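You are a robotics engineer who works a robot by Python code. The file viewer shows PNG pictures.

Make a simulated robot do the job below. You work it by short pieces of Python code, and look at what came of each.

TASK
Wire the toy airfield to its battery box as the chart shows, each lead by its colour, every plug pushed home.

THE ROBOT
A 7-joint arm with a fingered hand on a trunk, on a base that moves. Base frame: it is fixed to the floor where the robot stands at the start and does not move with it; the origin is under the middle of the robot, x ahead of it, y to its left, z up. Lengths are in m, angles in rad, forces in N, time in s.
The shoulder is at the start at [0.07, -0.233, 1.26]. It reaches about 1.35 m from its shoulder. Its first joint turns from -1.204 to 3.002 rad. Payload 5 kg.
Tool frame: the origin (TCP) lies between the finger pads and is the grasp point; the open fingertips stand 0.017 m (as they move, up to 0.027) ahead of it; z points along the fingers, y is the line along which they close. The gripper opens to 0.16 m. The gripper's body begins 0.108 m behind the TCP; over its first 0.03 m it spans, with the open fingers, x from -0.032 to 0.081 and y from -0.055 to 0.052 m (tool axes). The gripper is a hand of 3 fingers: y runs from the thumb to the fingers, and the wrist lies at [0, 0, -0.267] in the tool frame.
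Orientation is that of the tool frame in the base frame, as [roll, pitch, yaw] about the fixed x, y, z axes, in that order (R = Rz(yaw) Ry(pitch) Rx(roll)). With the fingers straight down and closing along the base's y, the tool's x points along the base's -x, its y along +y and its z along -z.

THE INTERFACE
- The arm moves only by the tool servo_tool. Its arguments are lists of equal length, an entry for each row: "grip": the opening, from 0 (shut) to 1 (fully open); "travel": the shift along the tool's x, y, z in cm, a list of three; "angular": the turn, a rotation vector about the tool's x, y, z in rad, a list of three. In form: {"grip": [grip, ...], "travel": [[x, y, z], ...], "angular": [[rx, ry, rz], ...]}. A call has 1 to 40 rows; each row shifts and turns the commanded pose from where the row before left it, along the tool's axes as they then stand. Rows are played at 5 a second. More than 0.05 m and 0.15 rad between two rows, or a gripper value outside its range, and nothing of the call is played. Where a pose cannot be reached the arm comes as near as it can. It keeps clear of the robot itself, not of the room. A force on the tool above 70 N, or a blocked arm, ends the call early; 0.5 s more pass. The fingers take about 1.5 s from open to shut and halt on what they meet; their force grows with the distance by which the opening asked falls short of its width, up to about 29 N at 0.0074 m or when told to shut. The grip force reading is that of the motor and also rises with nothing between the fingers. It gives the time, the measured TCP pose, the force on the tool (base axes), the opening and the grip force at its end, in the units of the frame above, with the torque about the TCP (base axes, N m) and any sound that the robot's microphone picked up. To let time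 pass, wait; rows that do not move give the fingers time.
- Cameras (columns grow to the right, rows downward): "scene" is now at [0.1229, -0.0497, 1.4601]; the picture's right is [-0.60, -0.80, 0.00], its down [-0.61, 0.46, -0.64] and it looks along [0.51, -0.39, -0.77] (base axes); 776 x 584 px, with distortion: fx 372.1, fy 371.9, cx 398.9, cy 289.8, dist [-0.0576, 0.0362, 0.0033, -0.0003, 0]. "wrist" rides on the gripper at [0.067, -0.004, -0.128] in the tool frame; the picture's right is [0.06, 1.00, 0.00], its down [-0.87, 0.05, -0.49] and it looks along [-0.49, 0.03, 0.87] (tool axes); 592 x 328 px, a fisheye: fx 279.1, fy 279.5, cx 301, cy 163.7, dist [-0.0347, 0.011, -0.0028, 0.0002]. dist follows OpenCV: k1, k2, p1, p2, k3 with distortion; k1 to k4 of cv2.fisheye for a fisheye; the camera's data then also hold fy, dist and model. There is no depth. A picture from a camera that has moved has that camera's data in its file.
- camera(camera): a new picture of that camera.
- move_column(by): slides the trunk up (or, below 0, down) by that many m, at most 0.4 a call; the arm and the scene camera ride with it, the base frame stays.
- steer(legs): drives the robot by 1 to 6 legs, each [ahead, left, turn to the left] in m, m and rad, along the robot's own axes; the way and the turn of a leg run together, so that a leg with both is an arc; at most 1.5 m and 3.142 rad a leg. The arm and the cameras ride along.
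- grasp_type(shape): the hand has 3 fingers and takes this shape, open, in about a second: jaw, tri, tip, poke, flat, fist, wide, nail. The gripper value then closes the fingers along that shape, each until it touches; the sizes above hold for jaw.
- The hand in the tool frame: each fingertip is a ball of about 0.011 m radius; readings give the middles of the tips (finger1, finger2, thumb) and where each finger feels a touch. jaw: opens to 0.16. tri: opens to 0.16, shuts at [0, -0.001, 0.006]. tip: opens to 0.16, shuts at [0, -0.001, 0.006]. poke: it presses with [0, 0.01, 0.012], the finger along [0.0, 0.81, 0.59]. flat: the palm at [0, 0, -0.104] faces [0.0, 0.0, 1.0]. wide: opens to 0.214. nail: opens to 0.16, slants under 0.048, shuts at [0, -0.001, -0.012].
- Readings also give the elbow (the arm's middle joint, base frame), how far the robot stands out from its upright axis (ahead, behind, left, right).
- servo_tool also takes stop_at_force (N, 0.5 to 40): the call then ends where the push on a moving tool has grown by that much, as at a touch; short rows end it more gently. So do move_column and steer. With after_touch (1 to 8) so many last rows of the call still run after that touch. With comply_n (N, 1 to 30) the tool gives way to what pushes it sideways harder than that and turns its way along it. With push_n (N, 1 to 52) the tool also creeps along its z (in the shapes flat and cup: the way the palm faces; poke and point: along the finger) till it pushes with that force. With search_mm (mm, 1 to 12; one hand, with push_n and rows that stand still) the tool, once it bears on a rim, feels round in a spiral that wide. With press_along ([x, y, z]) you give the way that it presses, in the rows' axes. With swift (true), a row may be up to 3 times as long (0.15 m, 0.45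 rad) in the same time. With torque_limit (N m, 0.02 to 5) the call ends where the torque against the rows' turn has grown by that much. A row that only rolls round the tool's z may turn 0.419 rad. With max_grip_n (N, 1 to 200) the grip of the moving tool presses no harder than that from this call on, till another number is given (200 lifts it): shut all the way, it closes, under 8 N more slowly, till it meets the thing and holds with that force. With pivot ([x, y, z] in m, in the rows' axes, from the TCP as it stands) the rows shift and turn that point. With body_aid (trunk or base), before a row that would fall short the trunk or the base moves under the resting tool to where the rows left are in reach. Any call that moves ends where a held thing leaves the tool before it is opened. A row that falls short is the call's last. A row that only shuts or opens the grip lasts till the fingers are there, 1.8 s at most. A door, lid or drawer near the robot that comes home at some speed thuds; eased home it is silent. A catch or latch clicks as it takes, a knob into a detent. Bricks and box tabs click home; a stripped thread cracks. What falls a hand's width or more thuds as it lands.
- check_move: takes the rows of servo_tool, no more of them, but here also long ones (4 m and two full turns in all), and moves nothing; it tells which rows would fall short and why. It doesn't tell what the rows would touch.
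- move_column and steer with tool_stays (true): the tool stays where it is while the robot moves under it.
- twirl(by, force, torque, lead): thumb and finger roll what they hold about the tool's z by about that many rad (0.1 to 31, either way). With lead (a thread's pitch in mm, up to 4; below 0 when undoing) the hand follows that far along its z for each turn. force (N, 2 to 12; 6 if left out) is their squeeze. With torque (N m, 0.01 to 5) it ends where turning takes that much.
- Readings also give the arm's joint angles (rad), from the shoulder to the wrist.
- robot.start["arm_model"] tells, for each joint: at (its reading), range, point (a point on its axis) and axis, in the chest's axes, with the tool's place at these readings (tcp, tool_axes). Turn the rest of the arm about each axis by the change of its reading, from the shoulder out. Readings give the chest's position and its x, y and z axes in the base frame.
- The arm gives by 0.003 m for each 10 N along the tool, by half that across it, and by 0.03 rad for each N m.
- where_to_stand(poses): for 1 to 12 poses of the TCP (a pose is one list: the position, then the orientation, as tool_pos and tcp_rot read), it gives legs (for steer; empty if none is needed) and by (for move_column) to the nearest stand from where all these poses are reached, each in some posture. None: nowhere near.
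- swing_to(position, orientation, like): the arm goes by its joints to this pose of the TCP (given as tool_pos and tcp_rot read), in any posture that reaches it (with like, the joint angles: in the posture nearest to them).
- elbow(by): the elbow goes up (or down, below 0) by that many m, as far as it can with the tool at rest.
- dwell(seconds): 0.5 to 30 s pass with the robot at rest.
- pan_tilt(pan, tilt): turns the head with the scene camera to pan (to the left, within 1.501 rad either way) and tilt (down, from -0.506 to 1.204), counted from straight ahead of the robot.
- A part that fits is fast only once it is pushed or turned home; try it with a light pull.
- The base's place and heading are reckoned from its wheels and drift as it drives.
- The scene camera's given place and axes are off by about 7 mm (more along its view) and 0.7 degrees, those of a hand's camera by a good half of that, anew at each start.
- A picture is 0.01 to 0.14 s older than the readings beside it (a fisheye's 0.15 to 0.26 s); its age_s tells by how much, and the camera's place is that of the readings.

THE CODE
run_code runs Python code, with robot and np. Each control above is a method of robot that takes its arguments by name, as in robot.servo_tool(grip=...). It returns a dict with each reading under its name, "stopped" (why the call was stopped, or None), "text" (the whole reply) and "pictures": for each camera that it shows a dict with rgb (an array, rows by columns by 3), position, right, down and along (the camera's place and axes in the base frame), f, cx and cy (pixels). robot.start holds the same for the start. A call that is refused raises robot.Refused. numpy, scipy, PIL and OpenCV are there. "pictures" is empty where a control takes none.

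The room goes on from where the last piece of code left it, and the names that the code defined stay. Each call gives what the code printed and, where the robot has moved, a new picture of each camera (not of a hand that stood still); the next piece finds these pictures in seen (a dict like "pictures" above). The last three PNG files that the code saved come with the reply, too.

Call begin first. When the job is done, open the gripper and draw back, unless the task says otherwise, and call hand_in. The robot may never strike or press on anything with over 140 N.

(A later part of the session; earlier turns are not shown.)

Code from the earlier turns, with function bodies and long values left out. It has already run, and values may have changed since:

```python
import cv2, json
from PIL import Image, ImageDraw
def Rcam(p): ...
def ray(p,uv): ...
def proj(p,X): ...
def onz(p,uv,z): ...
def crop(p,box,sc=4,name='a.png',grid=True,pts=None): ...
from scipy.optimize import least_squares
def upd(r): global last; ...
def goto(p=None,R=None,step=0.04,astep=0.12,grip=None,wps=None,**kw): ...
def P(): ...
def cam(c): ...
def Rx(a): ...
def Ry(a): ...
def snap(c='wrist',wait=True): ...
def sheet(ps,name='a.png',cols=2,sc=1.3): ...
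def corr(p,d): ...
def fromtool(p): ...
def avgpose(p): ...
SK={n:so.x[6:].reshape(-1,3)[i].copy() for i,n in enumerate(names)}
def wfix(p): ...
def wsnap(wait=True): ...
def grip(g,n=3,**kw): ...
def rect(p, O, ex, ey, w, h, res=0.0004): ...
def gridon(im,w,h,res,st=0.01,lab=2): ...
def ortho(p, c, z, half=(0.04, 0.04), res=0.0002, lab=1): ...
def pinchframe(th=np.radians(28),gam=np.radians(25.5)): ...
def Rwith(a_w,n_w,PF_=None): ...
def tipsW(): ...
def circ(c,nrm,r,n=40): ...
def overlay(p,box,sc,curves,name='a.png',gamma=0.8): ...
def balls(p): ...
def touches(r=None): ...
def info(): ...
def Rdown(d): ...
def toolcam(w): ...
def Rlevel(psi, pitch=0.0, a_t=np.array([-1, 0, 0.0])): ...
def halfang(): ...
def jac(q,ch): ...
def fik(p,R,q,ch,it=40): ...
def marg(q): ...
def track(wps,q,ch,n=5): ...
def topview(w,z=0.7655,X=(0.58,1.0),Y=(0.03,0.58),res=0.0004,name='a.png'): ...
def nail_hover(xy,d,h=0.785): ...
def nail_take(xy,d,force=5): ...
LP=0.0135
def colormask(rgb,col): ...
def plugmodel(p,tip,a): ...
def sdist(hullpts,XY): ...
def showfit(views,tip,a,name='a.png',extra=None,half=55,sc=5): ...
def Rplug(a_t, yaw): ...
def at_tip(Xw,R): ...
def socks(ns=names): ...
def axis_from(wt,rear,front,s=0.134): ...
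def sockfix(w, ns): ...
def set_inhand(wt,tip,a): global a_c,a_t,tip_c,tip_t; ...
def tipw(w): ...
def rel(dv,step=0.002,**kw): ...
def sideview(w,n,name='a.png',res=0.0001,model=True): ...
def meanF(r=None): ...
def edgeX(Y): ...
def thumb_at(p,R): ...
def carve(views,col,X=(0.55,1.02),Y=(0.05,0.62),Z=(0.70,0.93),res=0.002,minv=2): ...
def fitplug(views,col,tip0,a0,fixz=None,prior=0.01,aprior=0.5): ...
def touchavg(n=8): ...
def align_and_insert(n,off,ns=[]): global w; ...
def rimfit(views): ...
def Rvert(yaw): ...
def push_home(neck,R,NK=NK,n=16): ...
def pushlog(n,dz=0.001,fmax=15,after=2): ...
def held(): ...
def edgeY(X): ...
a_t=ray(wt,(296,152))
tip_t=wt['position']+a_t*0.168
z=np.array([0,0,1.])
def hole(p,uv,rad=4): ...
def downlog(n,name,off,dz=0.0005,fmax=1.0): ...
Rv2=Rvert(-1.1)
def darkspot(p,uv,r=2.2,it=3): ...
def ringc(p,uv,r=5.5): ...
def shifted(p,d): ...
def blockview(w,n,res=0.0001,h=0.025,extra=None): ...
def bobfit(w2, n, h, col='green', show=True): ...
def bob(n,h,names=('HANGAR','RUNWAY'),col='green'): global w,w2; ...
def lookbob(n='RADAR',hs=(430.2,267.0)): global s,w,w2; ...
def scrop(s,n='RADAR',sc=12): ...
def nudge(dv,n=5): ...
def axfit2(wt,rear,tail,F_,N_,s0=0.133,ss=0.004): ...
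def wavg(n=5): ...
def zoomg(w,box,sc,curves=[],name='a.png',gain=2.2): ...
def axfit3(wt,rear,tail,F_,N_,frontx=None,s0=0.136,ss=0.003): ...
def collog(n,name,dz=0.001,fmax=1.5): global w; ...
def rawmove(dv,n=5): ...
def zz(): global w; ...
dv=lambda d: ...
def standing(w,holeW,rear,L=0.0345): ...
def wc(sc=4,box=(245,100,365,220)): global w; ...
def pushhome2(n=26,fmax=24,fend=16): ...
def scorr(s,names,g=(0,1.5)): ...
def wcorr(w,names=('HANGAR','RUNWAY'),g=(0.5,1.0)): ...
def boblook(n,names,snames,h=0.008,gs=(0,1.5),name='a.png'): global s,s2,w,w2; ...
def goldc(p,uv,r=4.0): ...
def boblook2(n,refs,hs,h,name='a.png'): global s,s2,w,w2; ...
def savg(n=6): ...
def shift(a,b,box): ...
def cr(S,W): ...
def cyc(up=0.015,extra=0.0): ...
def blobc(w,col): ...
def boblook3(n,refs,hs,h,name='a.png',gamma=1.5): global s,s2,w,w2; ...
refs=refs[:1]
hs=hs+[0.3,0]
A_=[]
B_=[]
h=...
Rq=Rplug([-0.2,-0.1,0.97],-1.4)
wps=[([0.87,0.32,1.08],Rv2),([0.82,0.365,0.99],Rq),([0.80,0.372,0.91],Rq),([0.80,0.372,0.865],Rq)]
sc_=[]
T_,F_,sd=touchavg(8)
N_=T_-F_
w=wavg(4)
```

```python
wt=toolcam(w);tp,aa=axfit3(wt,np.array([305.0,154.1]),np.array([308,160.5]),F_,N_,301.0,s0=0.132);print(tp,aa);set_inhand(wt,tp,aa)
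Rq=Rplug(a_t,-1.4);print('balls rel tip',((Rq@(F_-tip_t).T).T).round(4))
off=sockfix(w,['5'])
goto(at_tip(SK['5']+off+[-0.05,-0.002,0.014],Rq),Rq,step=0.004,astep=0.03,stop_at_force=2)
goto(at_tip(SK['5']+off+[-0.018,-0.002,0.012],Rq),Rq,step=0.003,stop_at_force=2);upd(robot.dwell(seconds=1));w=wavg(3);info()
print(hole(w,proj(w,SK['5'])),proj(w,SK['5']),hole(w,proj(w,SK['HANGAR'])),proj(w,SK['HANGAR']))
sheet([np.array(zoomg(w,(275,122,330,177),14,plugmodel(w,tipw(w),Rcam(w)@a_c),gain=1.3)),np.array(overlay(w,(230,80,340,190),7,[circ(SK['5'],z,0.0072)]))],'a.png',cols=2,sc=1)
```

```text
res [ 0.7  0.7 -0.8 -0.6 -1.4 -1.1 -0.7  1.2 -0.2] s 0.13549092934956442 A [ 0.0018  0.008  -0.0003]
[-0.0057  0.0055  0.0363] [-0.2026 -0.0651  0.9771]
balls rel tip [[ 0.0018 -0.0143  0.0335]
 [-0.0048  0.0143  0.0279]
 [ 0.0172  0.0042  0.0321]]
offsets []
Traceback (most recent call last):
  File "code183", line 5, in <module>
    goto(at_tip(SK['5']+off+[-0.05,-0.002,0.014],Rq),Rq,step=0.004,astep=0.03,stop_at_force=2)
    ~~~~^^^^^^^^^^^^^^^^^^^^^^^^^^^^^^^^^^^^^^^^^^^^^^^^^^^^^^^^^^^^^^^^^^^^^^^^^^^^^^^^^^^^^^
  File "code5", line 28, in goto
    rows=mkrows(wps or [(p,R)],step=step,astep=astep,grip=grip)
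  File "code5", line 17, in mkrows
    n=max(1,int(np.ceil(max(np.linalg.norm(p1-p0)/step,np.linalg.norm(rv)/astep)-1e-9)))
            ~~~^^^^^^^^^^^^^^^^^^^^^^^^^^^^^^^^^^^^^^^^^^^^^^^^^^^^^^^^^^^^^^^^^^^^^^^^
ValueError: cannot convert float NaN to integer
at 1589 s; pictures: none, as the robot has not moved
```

```python
def sockfix(w,ns):
    d=[]
    for n in ns:
        u=proj(w,SK[n]);h=hole(w,u)
        if h is None or np.linalg.norm(h-u)>6: h=darkspot(w,u,r=4.0);print('fallback',n)
        d.append(onz(w,h,SK[n][2])-SK[n])
    print('offsets',np.array(d).round(4).tolist());return np.median(d,0)
off=sockfix(w,['5']);assert np.linalg.norm(off)<0.004
goto(at_tip(SK['5']+off+[-0.05,-0.002,0.014],Rq),Rq,step=0.004,astep=0.03,stop_at_force=2)
goto(at_tip(SK['5']+off+[-0.024,-0.002,0.012],Rq),Rq,step=0.003,stop_at_force=2);upd(robot.dwell(seconds=1));w=wavg(3);info()
sheet([np.array(zoomg(w,(275,122,330,177),14,plugmodel(w,tipw(w),Rcam(w)@a_c),gain=1.3)),np.array(overlay(w,(220,80,330,190),7,[circ(SK['5'],z,0.0072)]))],'a.png',cols=2,sc=1)
```

```text
fallback 5
offsets [[-0.0002, -0.0008, 0.0]]
t 1593.8 p [0.8339 0.3689 0.85  ] F [0.  0.1 0.5] op 0.0 gf 3.6 tips [[0.0151, 0.0082, 0.0066], [-0.0147, 0.0099, 0.0062], [-0.0004, -0.01, 0.0036]] touch [[0.0075, 0.0079, 0.0036], [-0.0065, 0.0086, 0.0074], [0.0009, 0.0007, 0.0053]] h [0.0871 0.0816 0.0857] {}
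at 1594 s; pictures: scene, wrist, a.png
```

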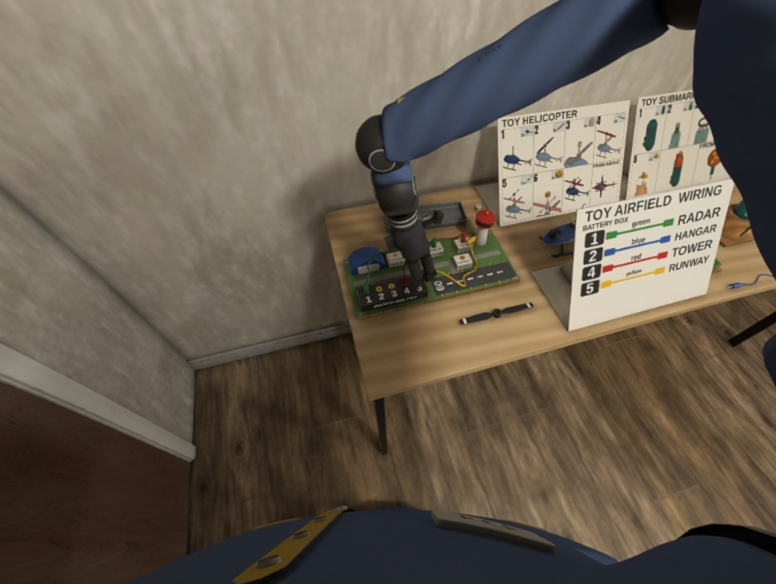

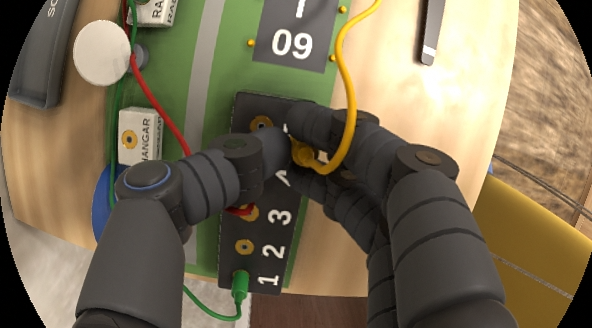

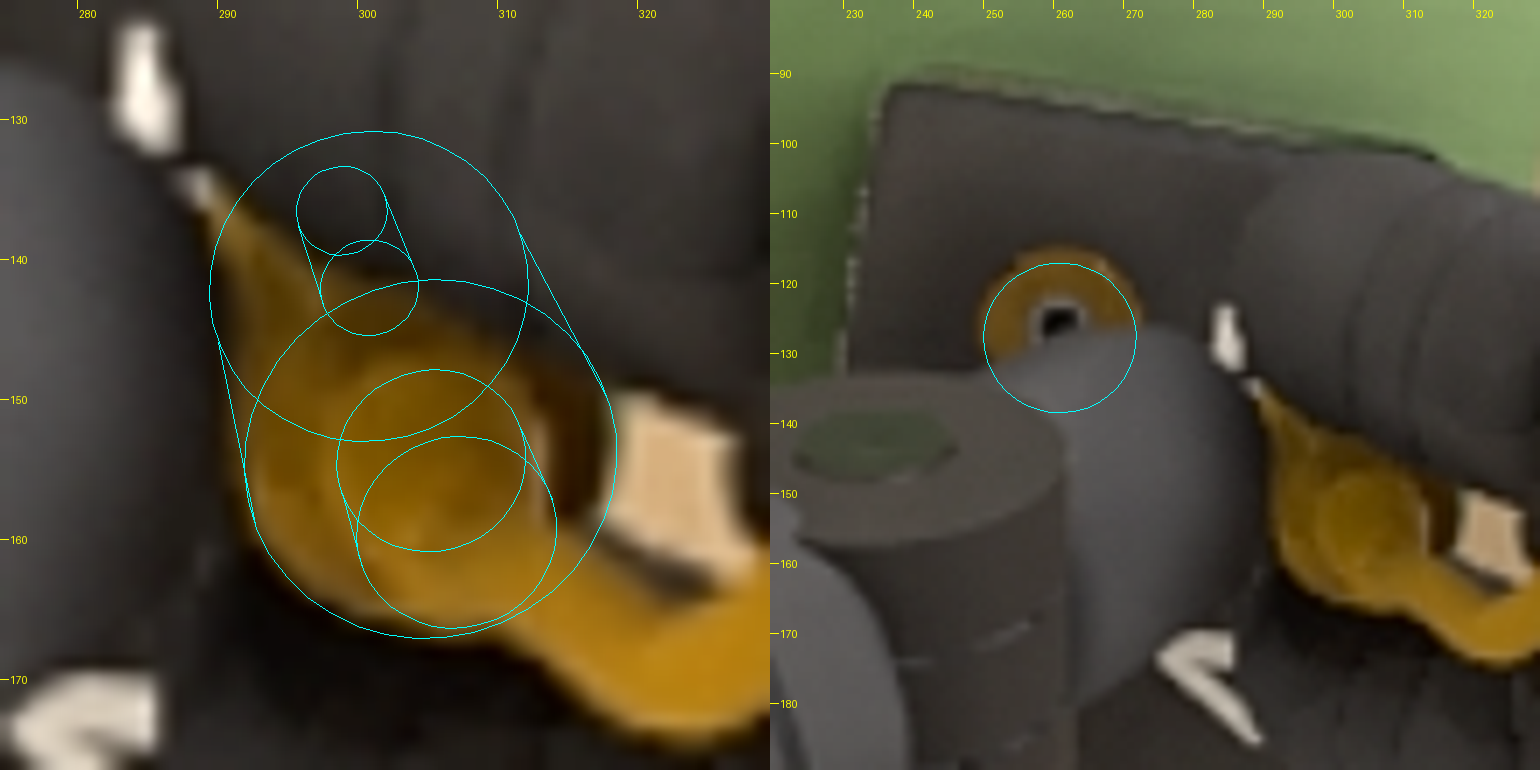

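```python
def axfit4(wt,rear,tail,F_,N_,edge=None,s0=0.133,ss=0.003,rb=0.0061):
    def un(x):
        a=np.array([x[3],x[4],1.]);a/=np.linalg.norm(a);return x[:3],a
    def f(x):
        A,a=un(x);r=[]
        r+=list((proj(wt,A)-rear)/0.5)+list((proj(wt,A-a*0.0085)-tail)/0.9)
        D=[]
        for i in (0,1):
            d=F_[i]-A;d=d-a*(d@a);D.append(np.linalg.norm(d))
            n=N_[i]/np.linalg.norm(N_[i]);r.append(n@a/0.10)
        r.append((D[0]-D[1])/0.0012)
        r.append((np.linalg.norm(A-wt['position'])-s0)/ss)
        if edge is not None:
            C=proj(wt,circ(A+a*0.024,a,rb,120));c=C.mean(0);e=np.array(edge)-c;j=np.argmax((C-c)@e/np.linalg.norm(C-c,axis=1));r.append((np.linalg.norm(e)-np.linalg.norm(C[j]-c))/0.5)
        return np.array(r)
    A0=wt['position']+ray(wt,rear)*s0
    o=least_squares(f,np.r_[A0,-0.15,-0.1],diff_step=None,x_scale=[.001]*3+[.05]*2);A,a=un(o.x);print('res',o.fun.round(1),'s',np.linalg.norm(A-wt['position']),'front px',proj(wt,A+a*0.024))
    return A+a*(0.024+LP),a
wt=toolcam(w);tp,aa=axfit4(wt,np.array([305.0,154.1]),np.array([308,160.5]),F_,N_,(289.6,134.9));print(tp,aa);set_inhand(wt,tp,aa)
off=onz(w,np.array([260.9,125.4]),SK['5'][2])-SK['5'];print(off,sockfix(w,['2']))
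Rq=Rplug(a_t,-1.4);print('balls rel tip',((Rq@(F_-tip_t).T).T).round(4))
goto(at_tip(SK['5']+off+[-0.01,0,0.011],Rq),Rq,step=0.003,astep=0.02,stop_at_force=2);w=wsnap();e=SK['5']+off-tipw(w);print(e)
rawmove([e[0]/2,e[1]/2,0]);rawmove([e[0]/2,e[1]/2,0]);w=wavg(3);print(SK['5']+off-tipw(w))
sheet([np.array(zoomg(w,(275,122,330,177),14,plugmodel(w,tipw(w),Rcam(w)@a_c)+[circ(SK['5']+off,z,0.0074)],gain=1.3)),np.array(overlay(w,(235,70,345,180),7,[circ(SK['5']+off,z,0.0074)]))],'a.png',cols=2,sc=1)
```

```text
res [ 0.   0.3 -0.  -0.4 -1.3 -0.7 -0.1  0.1 -0. ] s 0.13321821869345857 front px [298.3504 140.9253]
[-0.0051  0.0033  0.0339] [-0.1836 -0.1202  0.9756]
fallback 2
offsets [[-0.0001, -0.0006, 0.0]]
[ 0.0003 -0.0016  0.    ] [-0.0001 -0.0006  0.    ]
balls rel tip [[ 0.001  -0.0148  0.0309]
 [-0.0056  0.0139  0.026 ]
 [ 0.0166  0.0034  0.0288]]
[ 0.01   -0.0011 -0.0099]
[0.8518 0.3703 0.8441] [0.5 0.1 0. ] 3.6 [[0.0066, 0.0073, 0.0042], [-0.006, 0.0095, 0.0073], [0.0016, 0.0013, 0.0051]]
[0.8579 0.3706 0.8439] [-0.1 -0.4  0.1] 3.7 [[0.0076, 0.0086, 0.0039], [-0.0065, 0.0086, 0.0073], [0.0013, 0.0004, 0.005]]
[-0.0006  0.     -0.0098]
at 1599 s; pictures: scene, wrist, a.png
```

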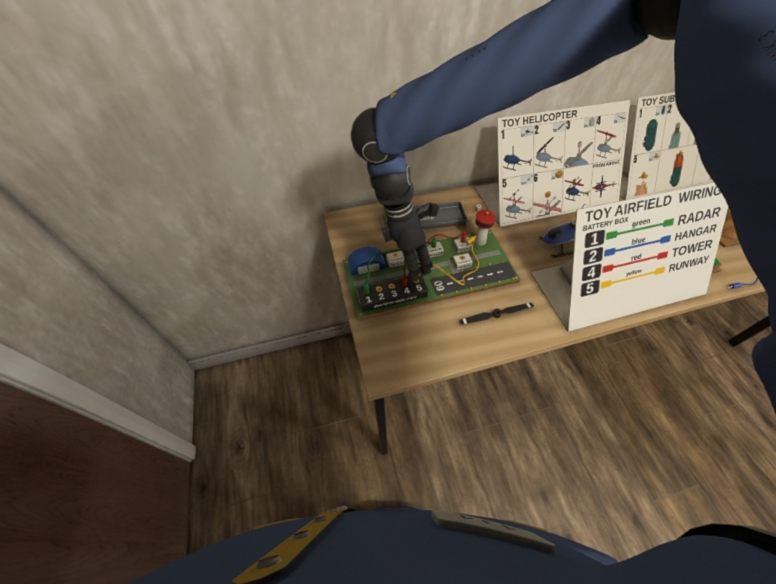

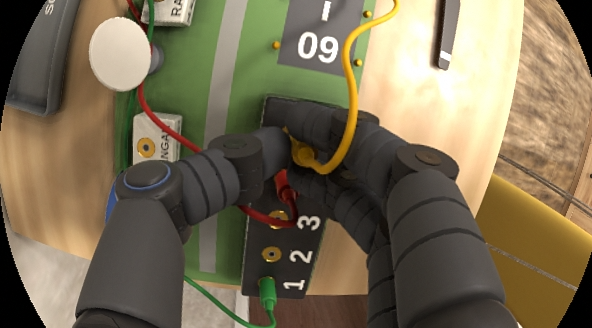

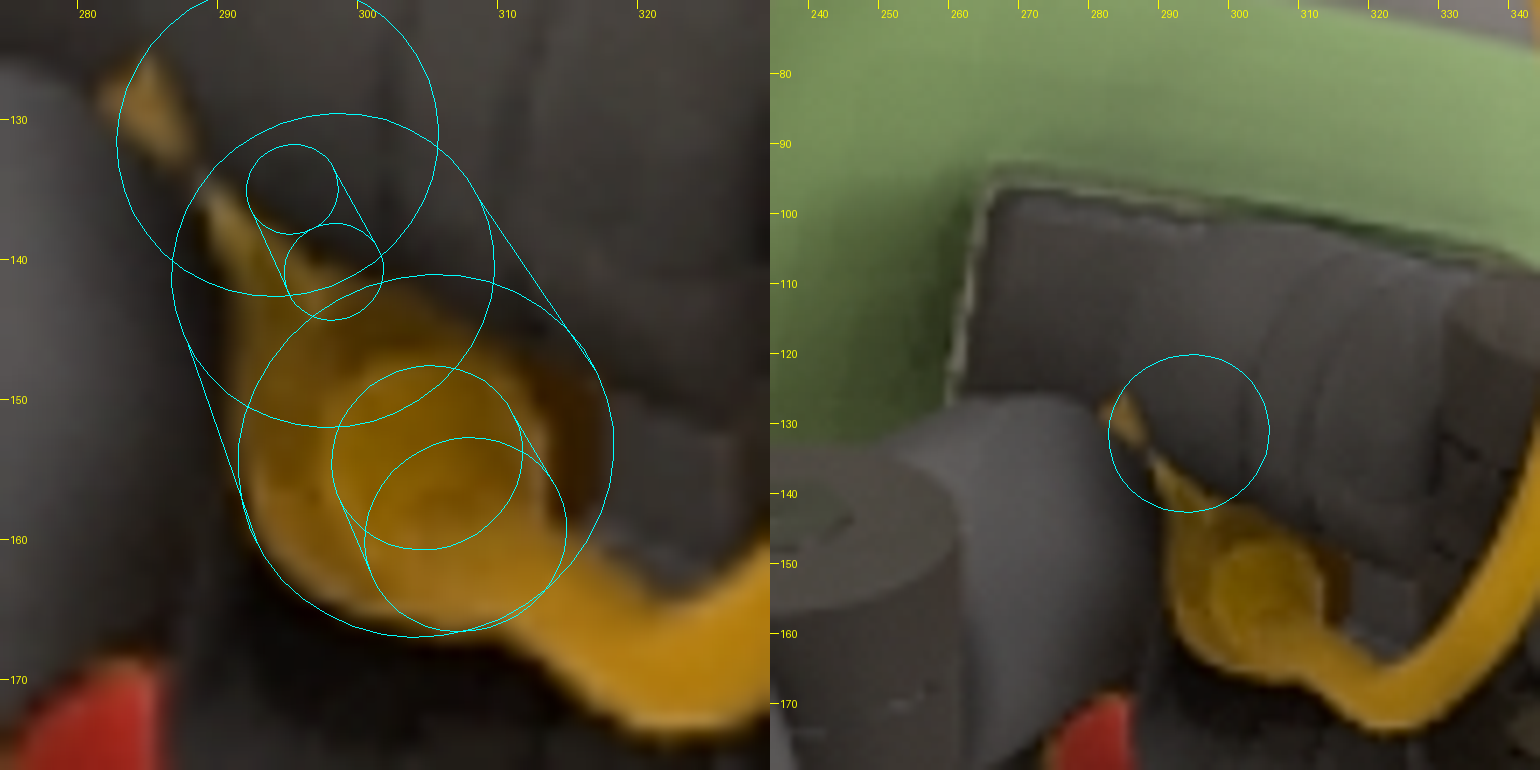

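```python
s=savg(4);crop(s,(425,205,515,300),10,'a.png')
```

```text
at 1599 s; pictures: a.png
```

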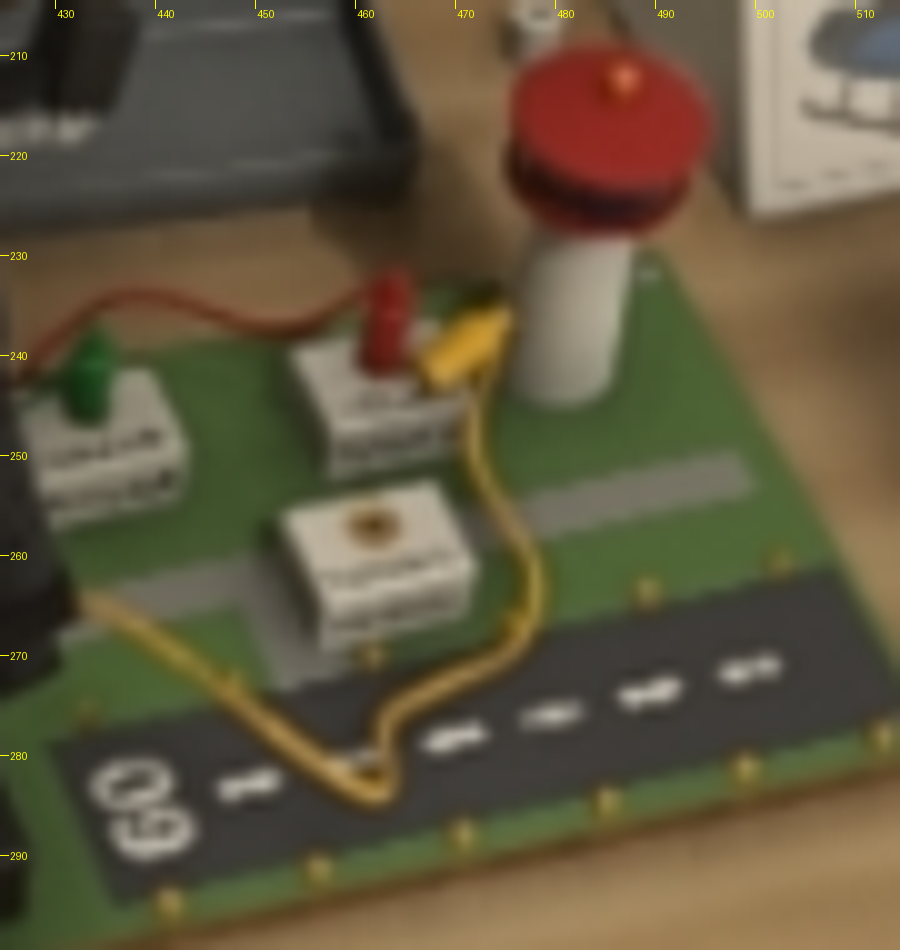

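```python
CUR='5';upd(robot.move_column(by=-0.004));upd(robot.dwell(seconds=0.6));collog(18,'5',fmax=1.6);w=wavg(3);info()
zoomg(w,(275,122,330,177),14,plugmodel(w,tipw(w),Rcam(w)@a_c)+[circ(SK['5']+off,z,0.0025)],gain=1.3);
```

```text
0 [-0.0015 -0.0008  0.007 ] [0.  0.1 0.3]
1 [-0.0008  0.0001  0.0054] [-0.1 -0.2 -0.1]
2 [ 0.0002 -0.0001  0.004 ] [-0.3 -0.2 -0.3]
3 [0.0001 0.0002 0.0034] [-0.  -0.1 -0.4]
4 [-0.001   0.0004  0.0015] [-0.  -0.4 -0.1]
5 [-0.001   0.0005  0.0012] [-0.1 -0.3 -0.2]
6 [-0.0009  0.0001  0.0006] [-0.2  0.2  1.1]
7 [-0.0007  0.0004 -0.0017] [0.4 0.1 1.5]
8 [-0.0011 -0.0002 -0.0019] [0.5 0.7 1.7]
t 1613.9 p [0.8566 0.3702 0.8316] F [-0.2  1.   1.8] op 0.0 gf 4.0 tips [[0.0155, 0.0072, 0.0065], [-0.0147, 0.008, 0.0057], [-0.0004, -0.0081, 0.0042]] touch [[0.0068, 0.0077, 0.003], [-0.0057, 0.0074, 0.006], [0.0008, 0.0021, 0.0063]] h [0.069  0.0643 0.0665] {}
at 1614 s; pictures: scene, wrist, a.png
```

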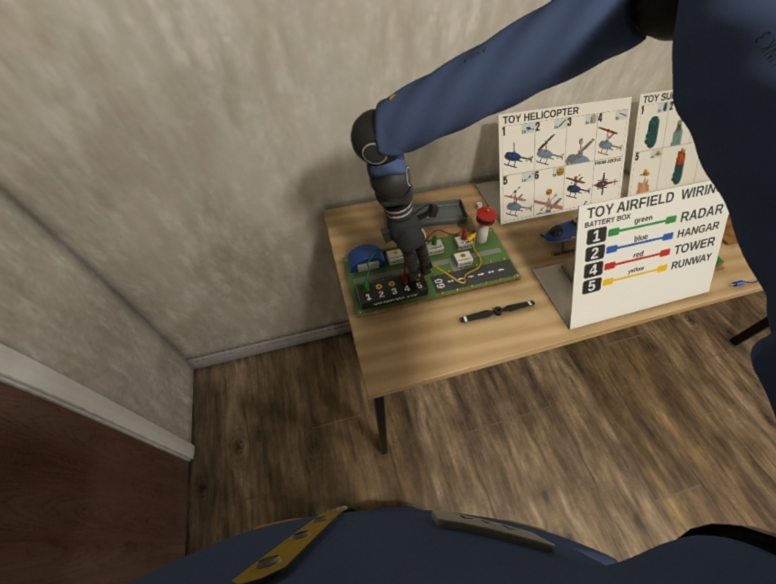

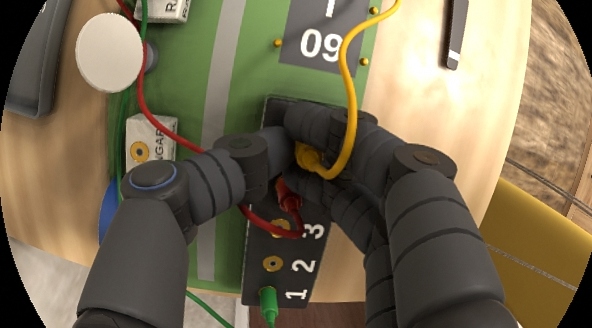

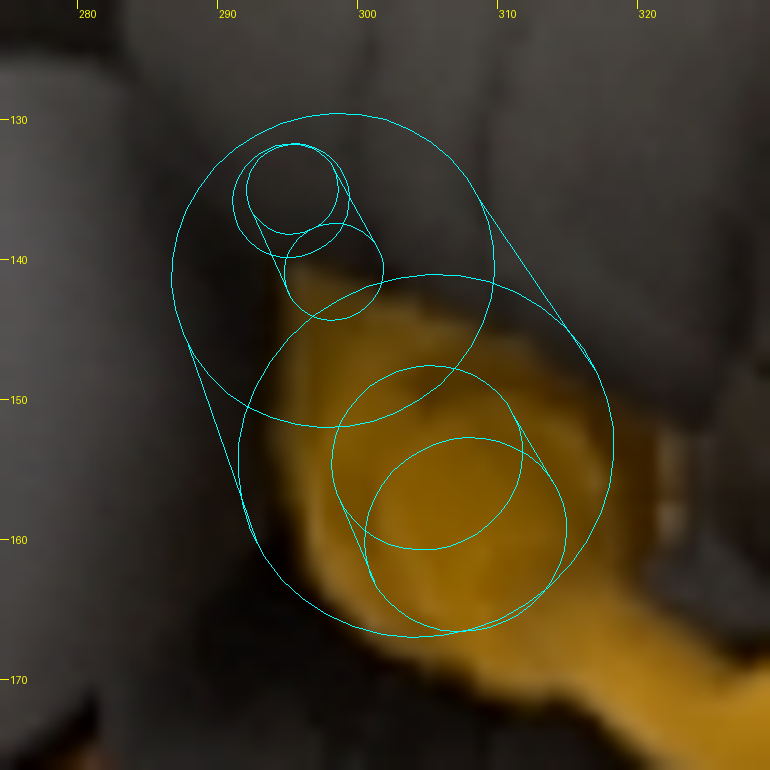

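```python
ims=[]
def zz(gain=1.3):
    global w
    w=wavg(2);ims.append(np.array(zoomg(w,(280,125,335,185),7,[circ(SK[CUR]+off,z,0.0025)],gain=gain)))
rawmove([0,0,0.0012]);zz()
rawmove([0.002,0,0]);zz()
rawmove([0.002,0,0]);zz()
rawmove([-0.004,0,0]);zz()
sheet(ims,'a.png',cols=4,sc=1)
```

```text
[0.8576 0.3711 0.8317] [-0.2  0.   0.2] 3.8 [[0.007, 0.008, 0.0027], [-0.0062, 0.007, 0.0056], [0.0002, 0.0023, 0.005]]
[0.8585 0.3703 0.8318] [ 0.5 -0.2 -0.1] 4.1 [[0.007, 0.0094, 0.0033], [-0.0066, 0.007, 0.0057], [-0.0005, 0.0022, 0.0045]]
[0.8615 0.3712 0.8329] [0.  0.1 0.3] 3.5 [[0.0062, 0.0091, 0.0036], [-0.0061, 0.0072, 0.0066], [0.0002, 0.0023, 0.0052]]
[0.858  0.3712 0.8322] [-0.1  0.3 -0.2] 3.6 [[0.0076, 0.0092, 0.0029], [-0.0059, 0.0077, 0.0068], [-0.0002, 0.0015, 0.0056]]
at 1621 s; pictures: scene, wrist, a.png
```

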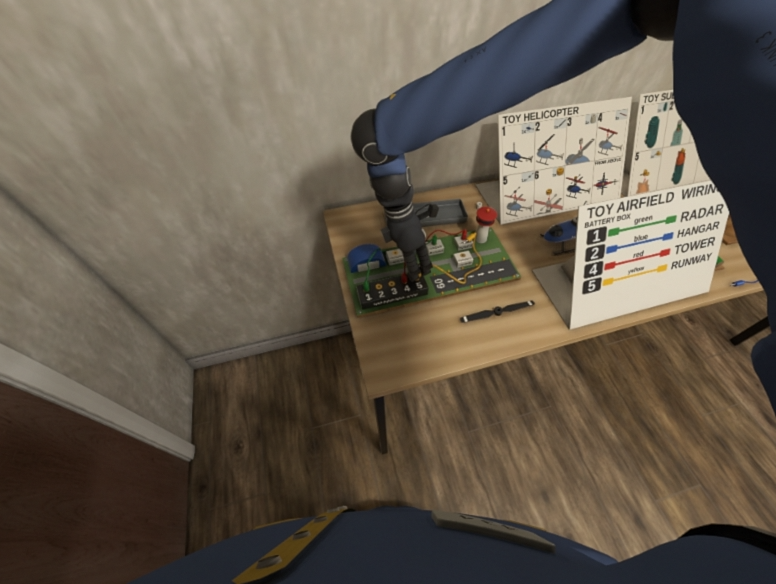

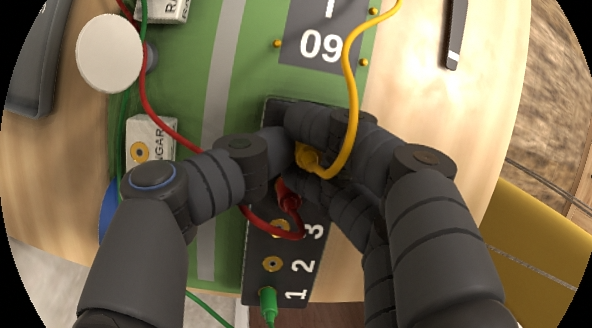

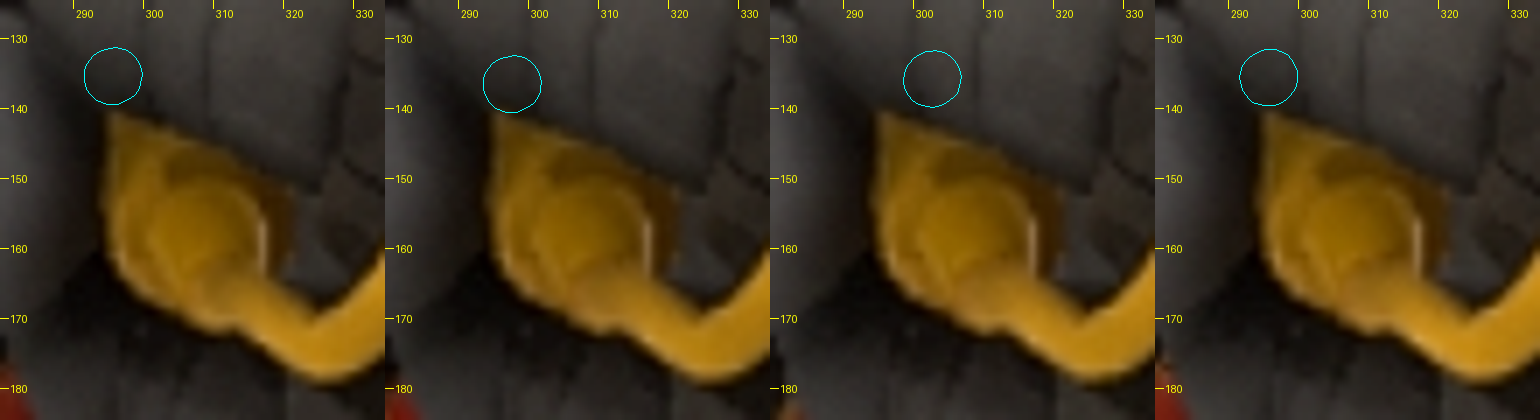

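```python
import inspect
print()
print(P(), off)
```

```text
Kmat (p) | Rcam (p) | ray (p, uv) | proj (p, X) | onz (p, uv, z) | tri (obs) | crop (p, box, sc=4, name='a.png', grid=True, pts=None) | Rof (r) | chest (r) | fk (q, ch=None) | least_squares (fun, x0, jac='2-point', bounds=(-inf, inf), method='trf', ftol=1e-08, xtol=1e-08, gtol=1e-08, x_scale=None, loss='linear', f_scale=1.0, diff_step=None, tr_solver=None, tr_options=None, jac_sparsity=None, max_nfev=None, verbose=0, args=(), kwargs=None, callback=None, workers=None) | ik (p, R, q0, ch, w=0.01) | P () | upd (r) | RR () | mkrows (wps, p0=None, R0=None, step=0.04, astep=0.12, grip=None) | st (r=None) | goto (p=None, R=None, step=0.04, astep=0.12, grip=None, wps=None, **kw) | chk (p=None, R=None, wps=None) | cam (c) | Rz (a) | toT (p) | frT (p) | Rtool (z, x) | best (p, R, ch, n=6) | picT (p) | chT () | Rx (a) | Ry (a) | snap (c='wrist', wait=True) | sheet (ps, name='a.png', cols=2, sc=1.3) | hole (p, uv, rad=4) | corr (p, d) | fromtool (p) | mode (p) | f () | avgpose (p) | wfix (p) | wsnap (wait=True) | grip (g, n=3, **kw) | rect (p, O, ex, ey, w, h, res=0.0004) | gridon (im, w, h, res, st=0.01, lab=2) | ortho (p, c, z, half=(0.04, 0.04), res=0.0002, lab=1) | pinchframe (th=np.float64(0.4886921905584123), gam=np.float64(0.44505895925855404)) | Rwith (a_w, n_w, PF_=None) | tipsW () | circ (c, nrm, r, n=40) | plugmodel (p, tip, a) | overlay (p, box, sc, curves, name='a.png', gamma=0.8) | balls (p) | touches (r=None) | info () | Rdown (d) | toolcam (w) | Rlevel (psi, pitch=0.0, a_t=array([-1.,  0.,  0.])) | halfang () | jac (q, ch) | fik (p, R, q, ch, it=40) | marg (q) | track (wps, q, ch, n=5) | topview (w, z=0.7655, X=(0.58, 1.0), Y=(0.03, 0.58), res=0.0004, name='a.png') | nail_hover (xy, d, h=0.785) | nail_take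 (xy, d, force=5) | colormask (rgb, col) | sdist (hullpts, XY) | fitplug (views, col, tip0, a0, fixz=None, prior=0.01, aprior=0.5) | showfit (views, tip, a, name='a.png', extra=None, half=55, sc=5) | wc (sc=4, box=(245, 100, 365, 220)) | Rplug (a_t, yaw) | at_tip (Xw, R) | socks (ns=['1', '2', '3', '4', '5', 'HANGAR', 'RADAR', 'TOWER', 'RUNWAY']) | axis_from (wt, rear, front, s=0.134) | sockfix (w, ns) | set_inhand (wt, tip, a) | tipw (w) | rel (dv, step=0.002, **kw) | pushlog (n, dz=0.001, fmax=15, after=2) | sideview (w, n, name='a.png', res=0.0001, model=True) | meanF (r=None) | edgeX (Y) | thumb_at (p, R) | carve (views, col, X=(0.55, 1.02), Y=(0.05, 0.62), Z=(0.7, 0.93), res=0.002, minv=2) | touchavg (n=8) | align_and_insert (n, off, ns=[]) | rimfit (views) | Rvert (yaw) | push_home (neck, R, NK=array([-0.0075,  0.001 ,  0.0055]), n=16) | held () | edgeY (X) | axfit (wt, rear, tail, F_, N_, rr=0.0162, s0=0.137, use=(0, 1, 2), ss=0.003) | downlog (n, name, off, dz=0.0005, fmax=1.0) | nudge (dv, n=5) | dv (d) | darkspot (p, uv, r=2.2, it=3) | ringc (p, uv, r=5.5) | wcorr (w, names=('HANGAR', 'RUNWAY'), g=(0.5, 1.0)) | shifted (p, d) | blockview (w, n, res=0.0001, h=0.025, extra=None) | bobfit (w2, n, h, col='green', show=True) | bob (n, h, names=('HANGAR', 'RUNWAY'), col='green') | lookbob (n='RADAR', hs=(430.2, 267.0)) | scrop (s, n='RADAR', sc=12) | axfit2 (wt, rear, tail, F_, N_, s0=0.133, ss=0.004) | wavg (n=5) | zoomg (w, box, sc, curves=[], name='a.png', gain=2.2) | axfit3 (wt, rear, tail, F_, N_, frontx=None, s0=0.136, ss=0.003) | collog (n, name, dz=0.001, fmax=1.5) | rawmove (dv, n=5) | zz (gain=1.3) | standing (w, holeW, rear, L=0.0345) | pushhome2 (n=26, fmax=24, fend=16) | scorr (s, names, g=(0, 1.5)) | boblook (n, names, snames, h=0.008, gs=(0, 1.5), name='a.png')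 | goldc (p, uv, r=4.0) | boblook2 (n, refs, hs, h, name='a.png') | savg (n=6) | shift (a, b, box) | cr (S, W) | cyc (up=0.015, extra=0.0) | blobc (w, col) | boblook3 (n, refs, hs, h, name='a.png', gamma=1.5) | axfit4 (wt, rear, tail, F_, N_, edge=None, s0=0.133, ss=0.003, rb=0.0061) | 
[0.858  0.3712 0.8322] [ 0.0003 -0.0016  0.    ]
at 1621 s; pictures: none, as the robot has not moved
```

```python
w=wavg(5)
Image.fromarray(w['rgb'].astype(np.uint8)).resize((1184,656)).save('b.png')
zoomg(w,(265,110,345,190),10,[], 'a.png',1.3)
s=savg(4)
Image.fromarray(s['rgb'].astype(np.uint8)).resize((1552,1168)).save('c.png')
info()
```

```text
t 1621.5 p [0.858  0.3712 0.8322] F [ 0.6 -0.1 -1.4] op 0.0 gf 3.2 tips [[0.0155, 0.0072, 0.0065], [-0.0146, 0.0072, 0.0065], [-0.0004, -0.0081, 0.0042]] touch [[0.0067, 0.0094, 0.0028], [-0.0066, 0.0074, 0.0061], [0.0, 0.0022, 0.0047]] h [0.0696 0.064  0.067 ] {}
at 1622 s; pictures: scene, wrist, b.png, a.png, c.png
```

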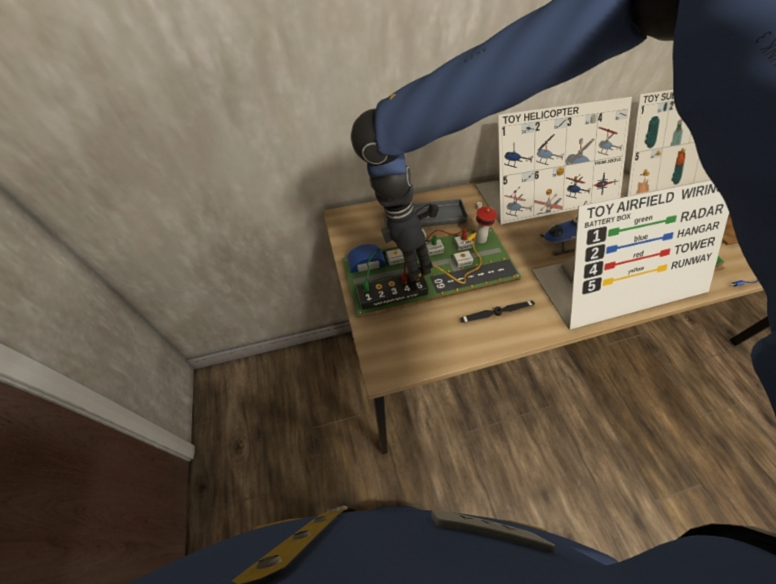

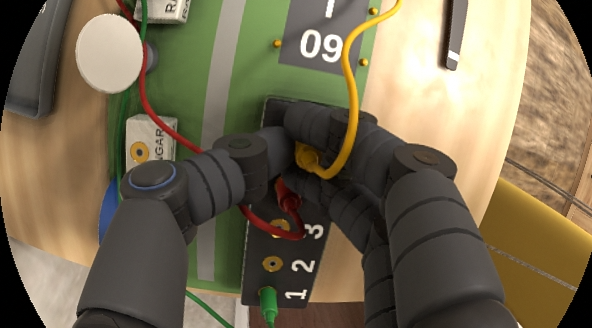

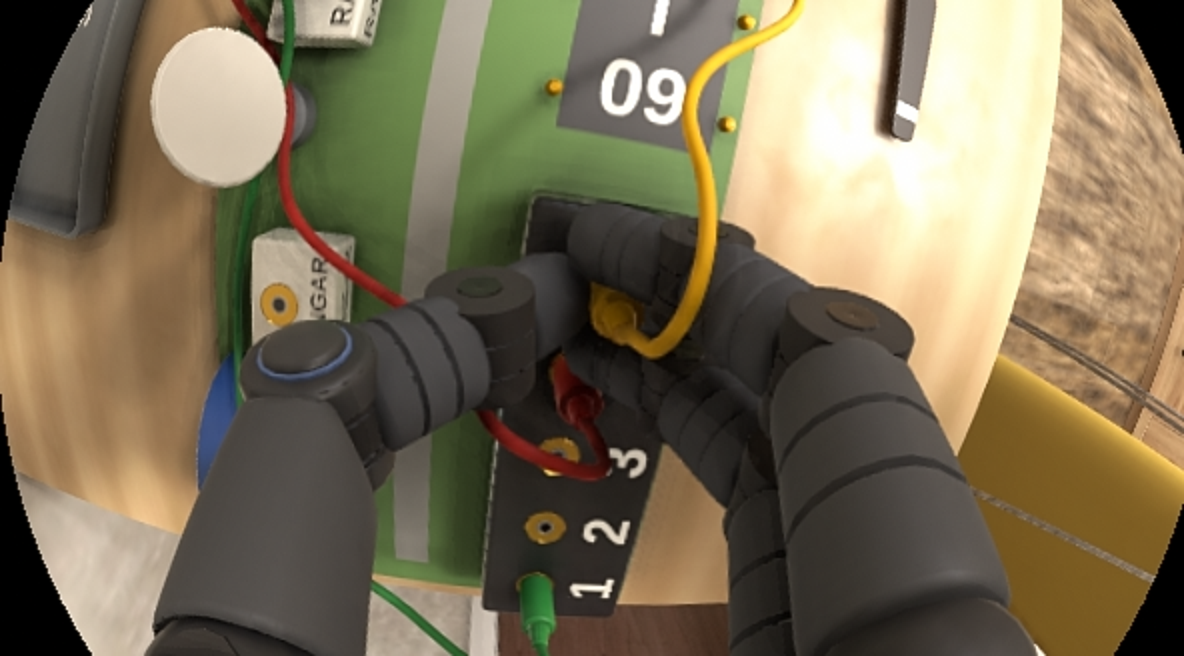

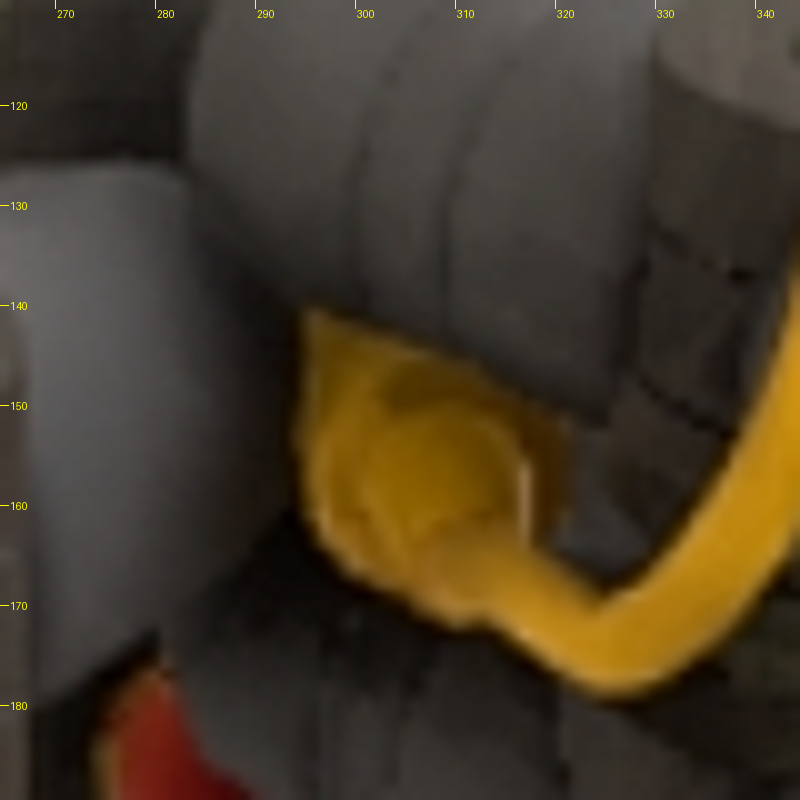

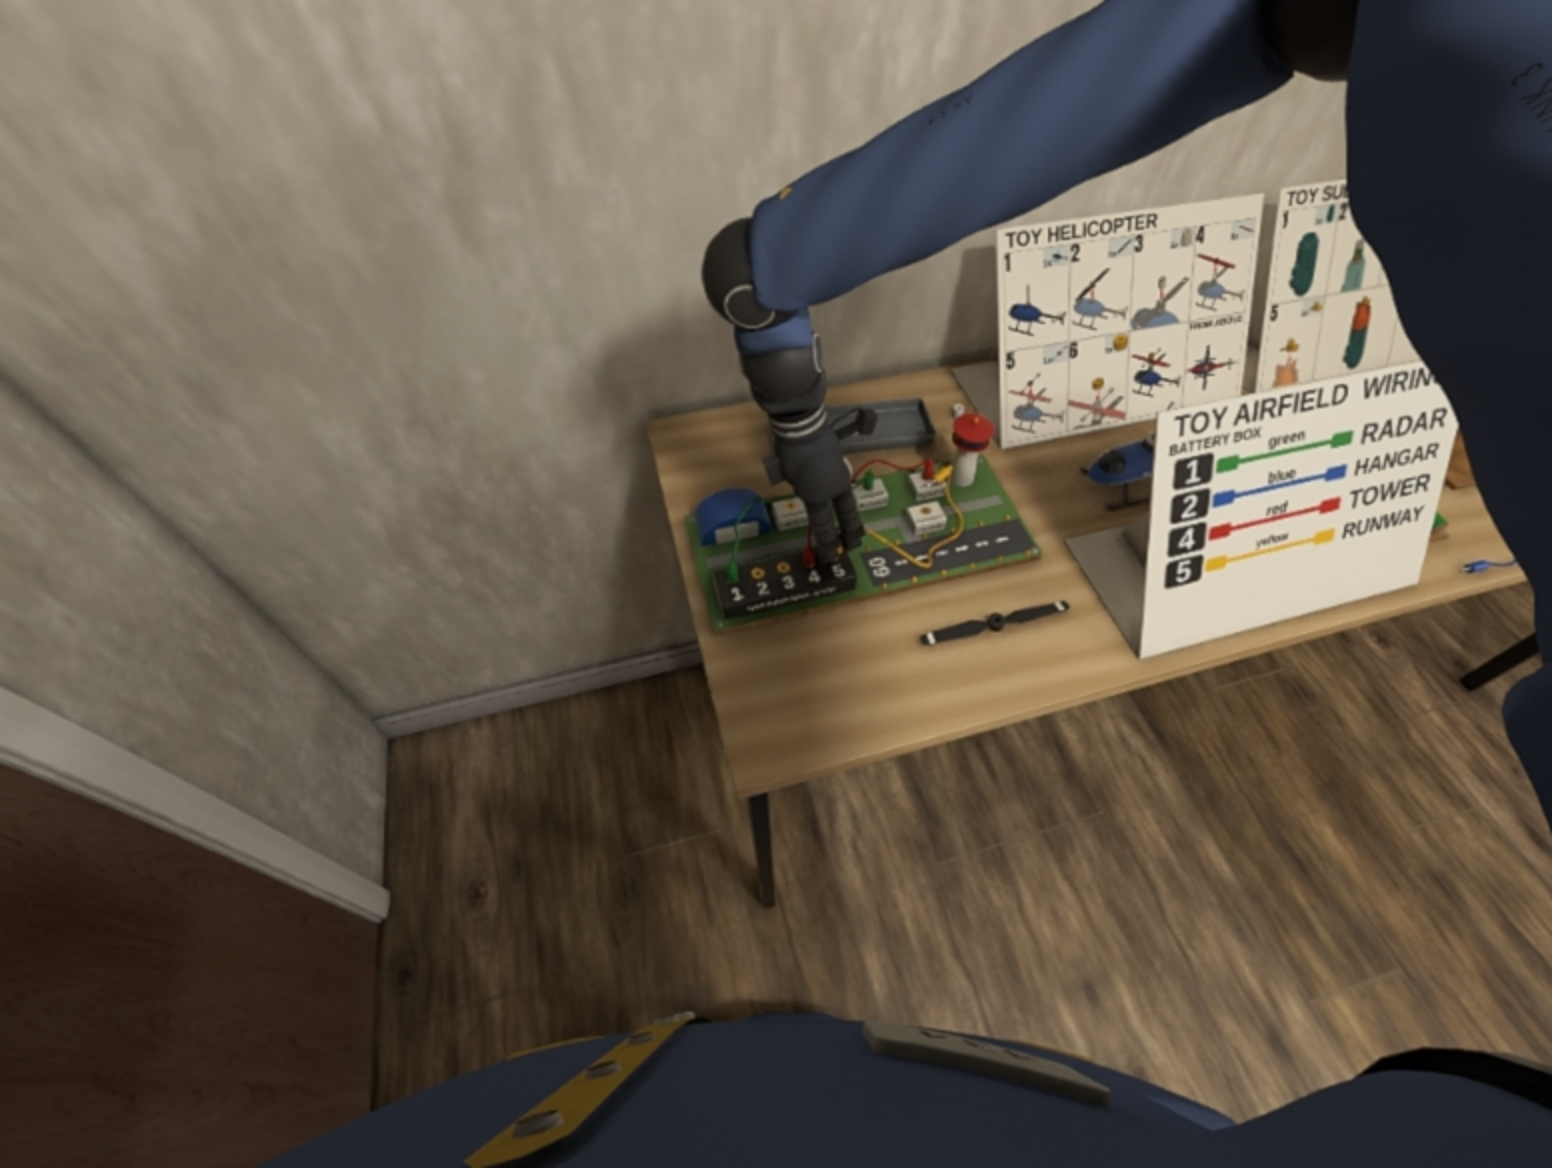

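```python
w=wavg(8)
B=balls(w)
a1=np.array(zoomg(w,(270,120,330,180),13,B+[circ(SK['5']+off,z,0.0025),circ(SK['5']+off,z,0.0055)],'a.png',2.0))
a2=np.array(zoomg(w,(270,120,330,180),13,[],'a.png',2.6))
Image.fromarray(np.hstack([a1,a2])).save('a.png')
```

```text
at 1622 s; pictures: scene, wrist, a.png
```

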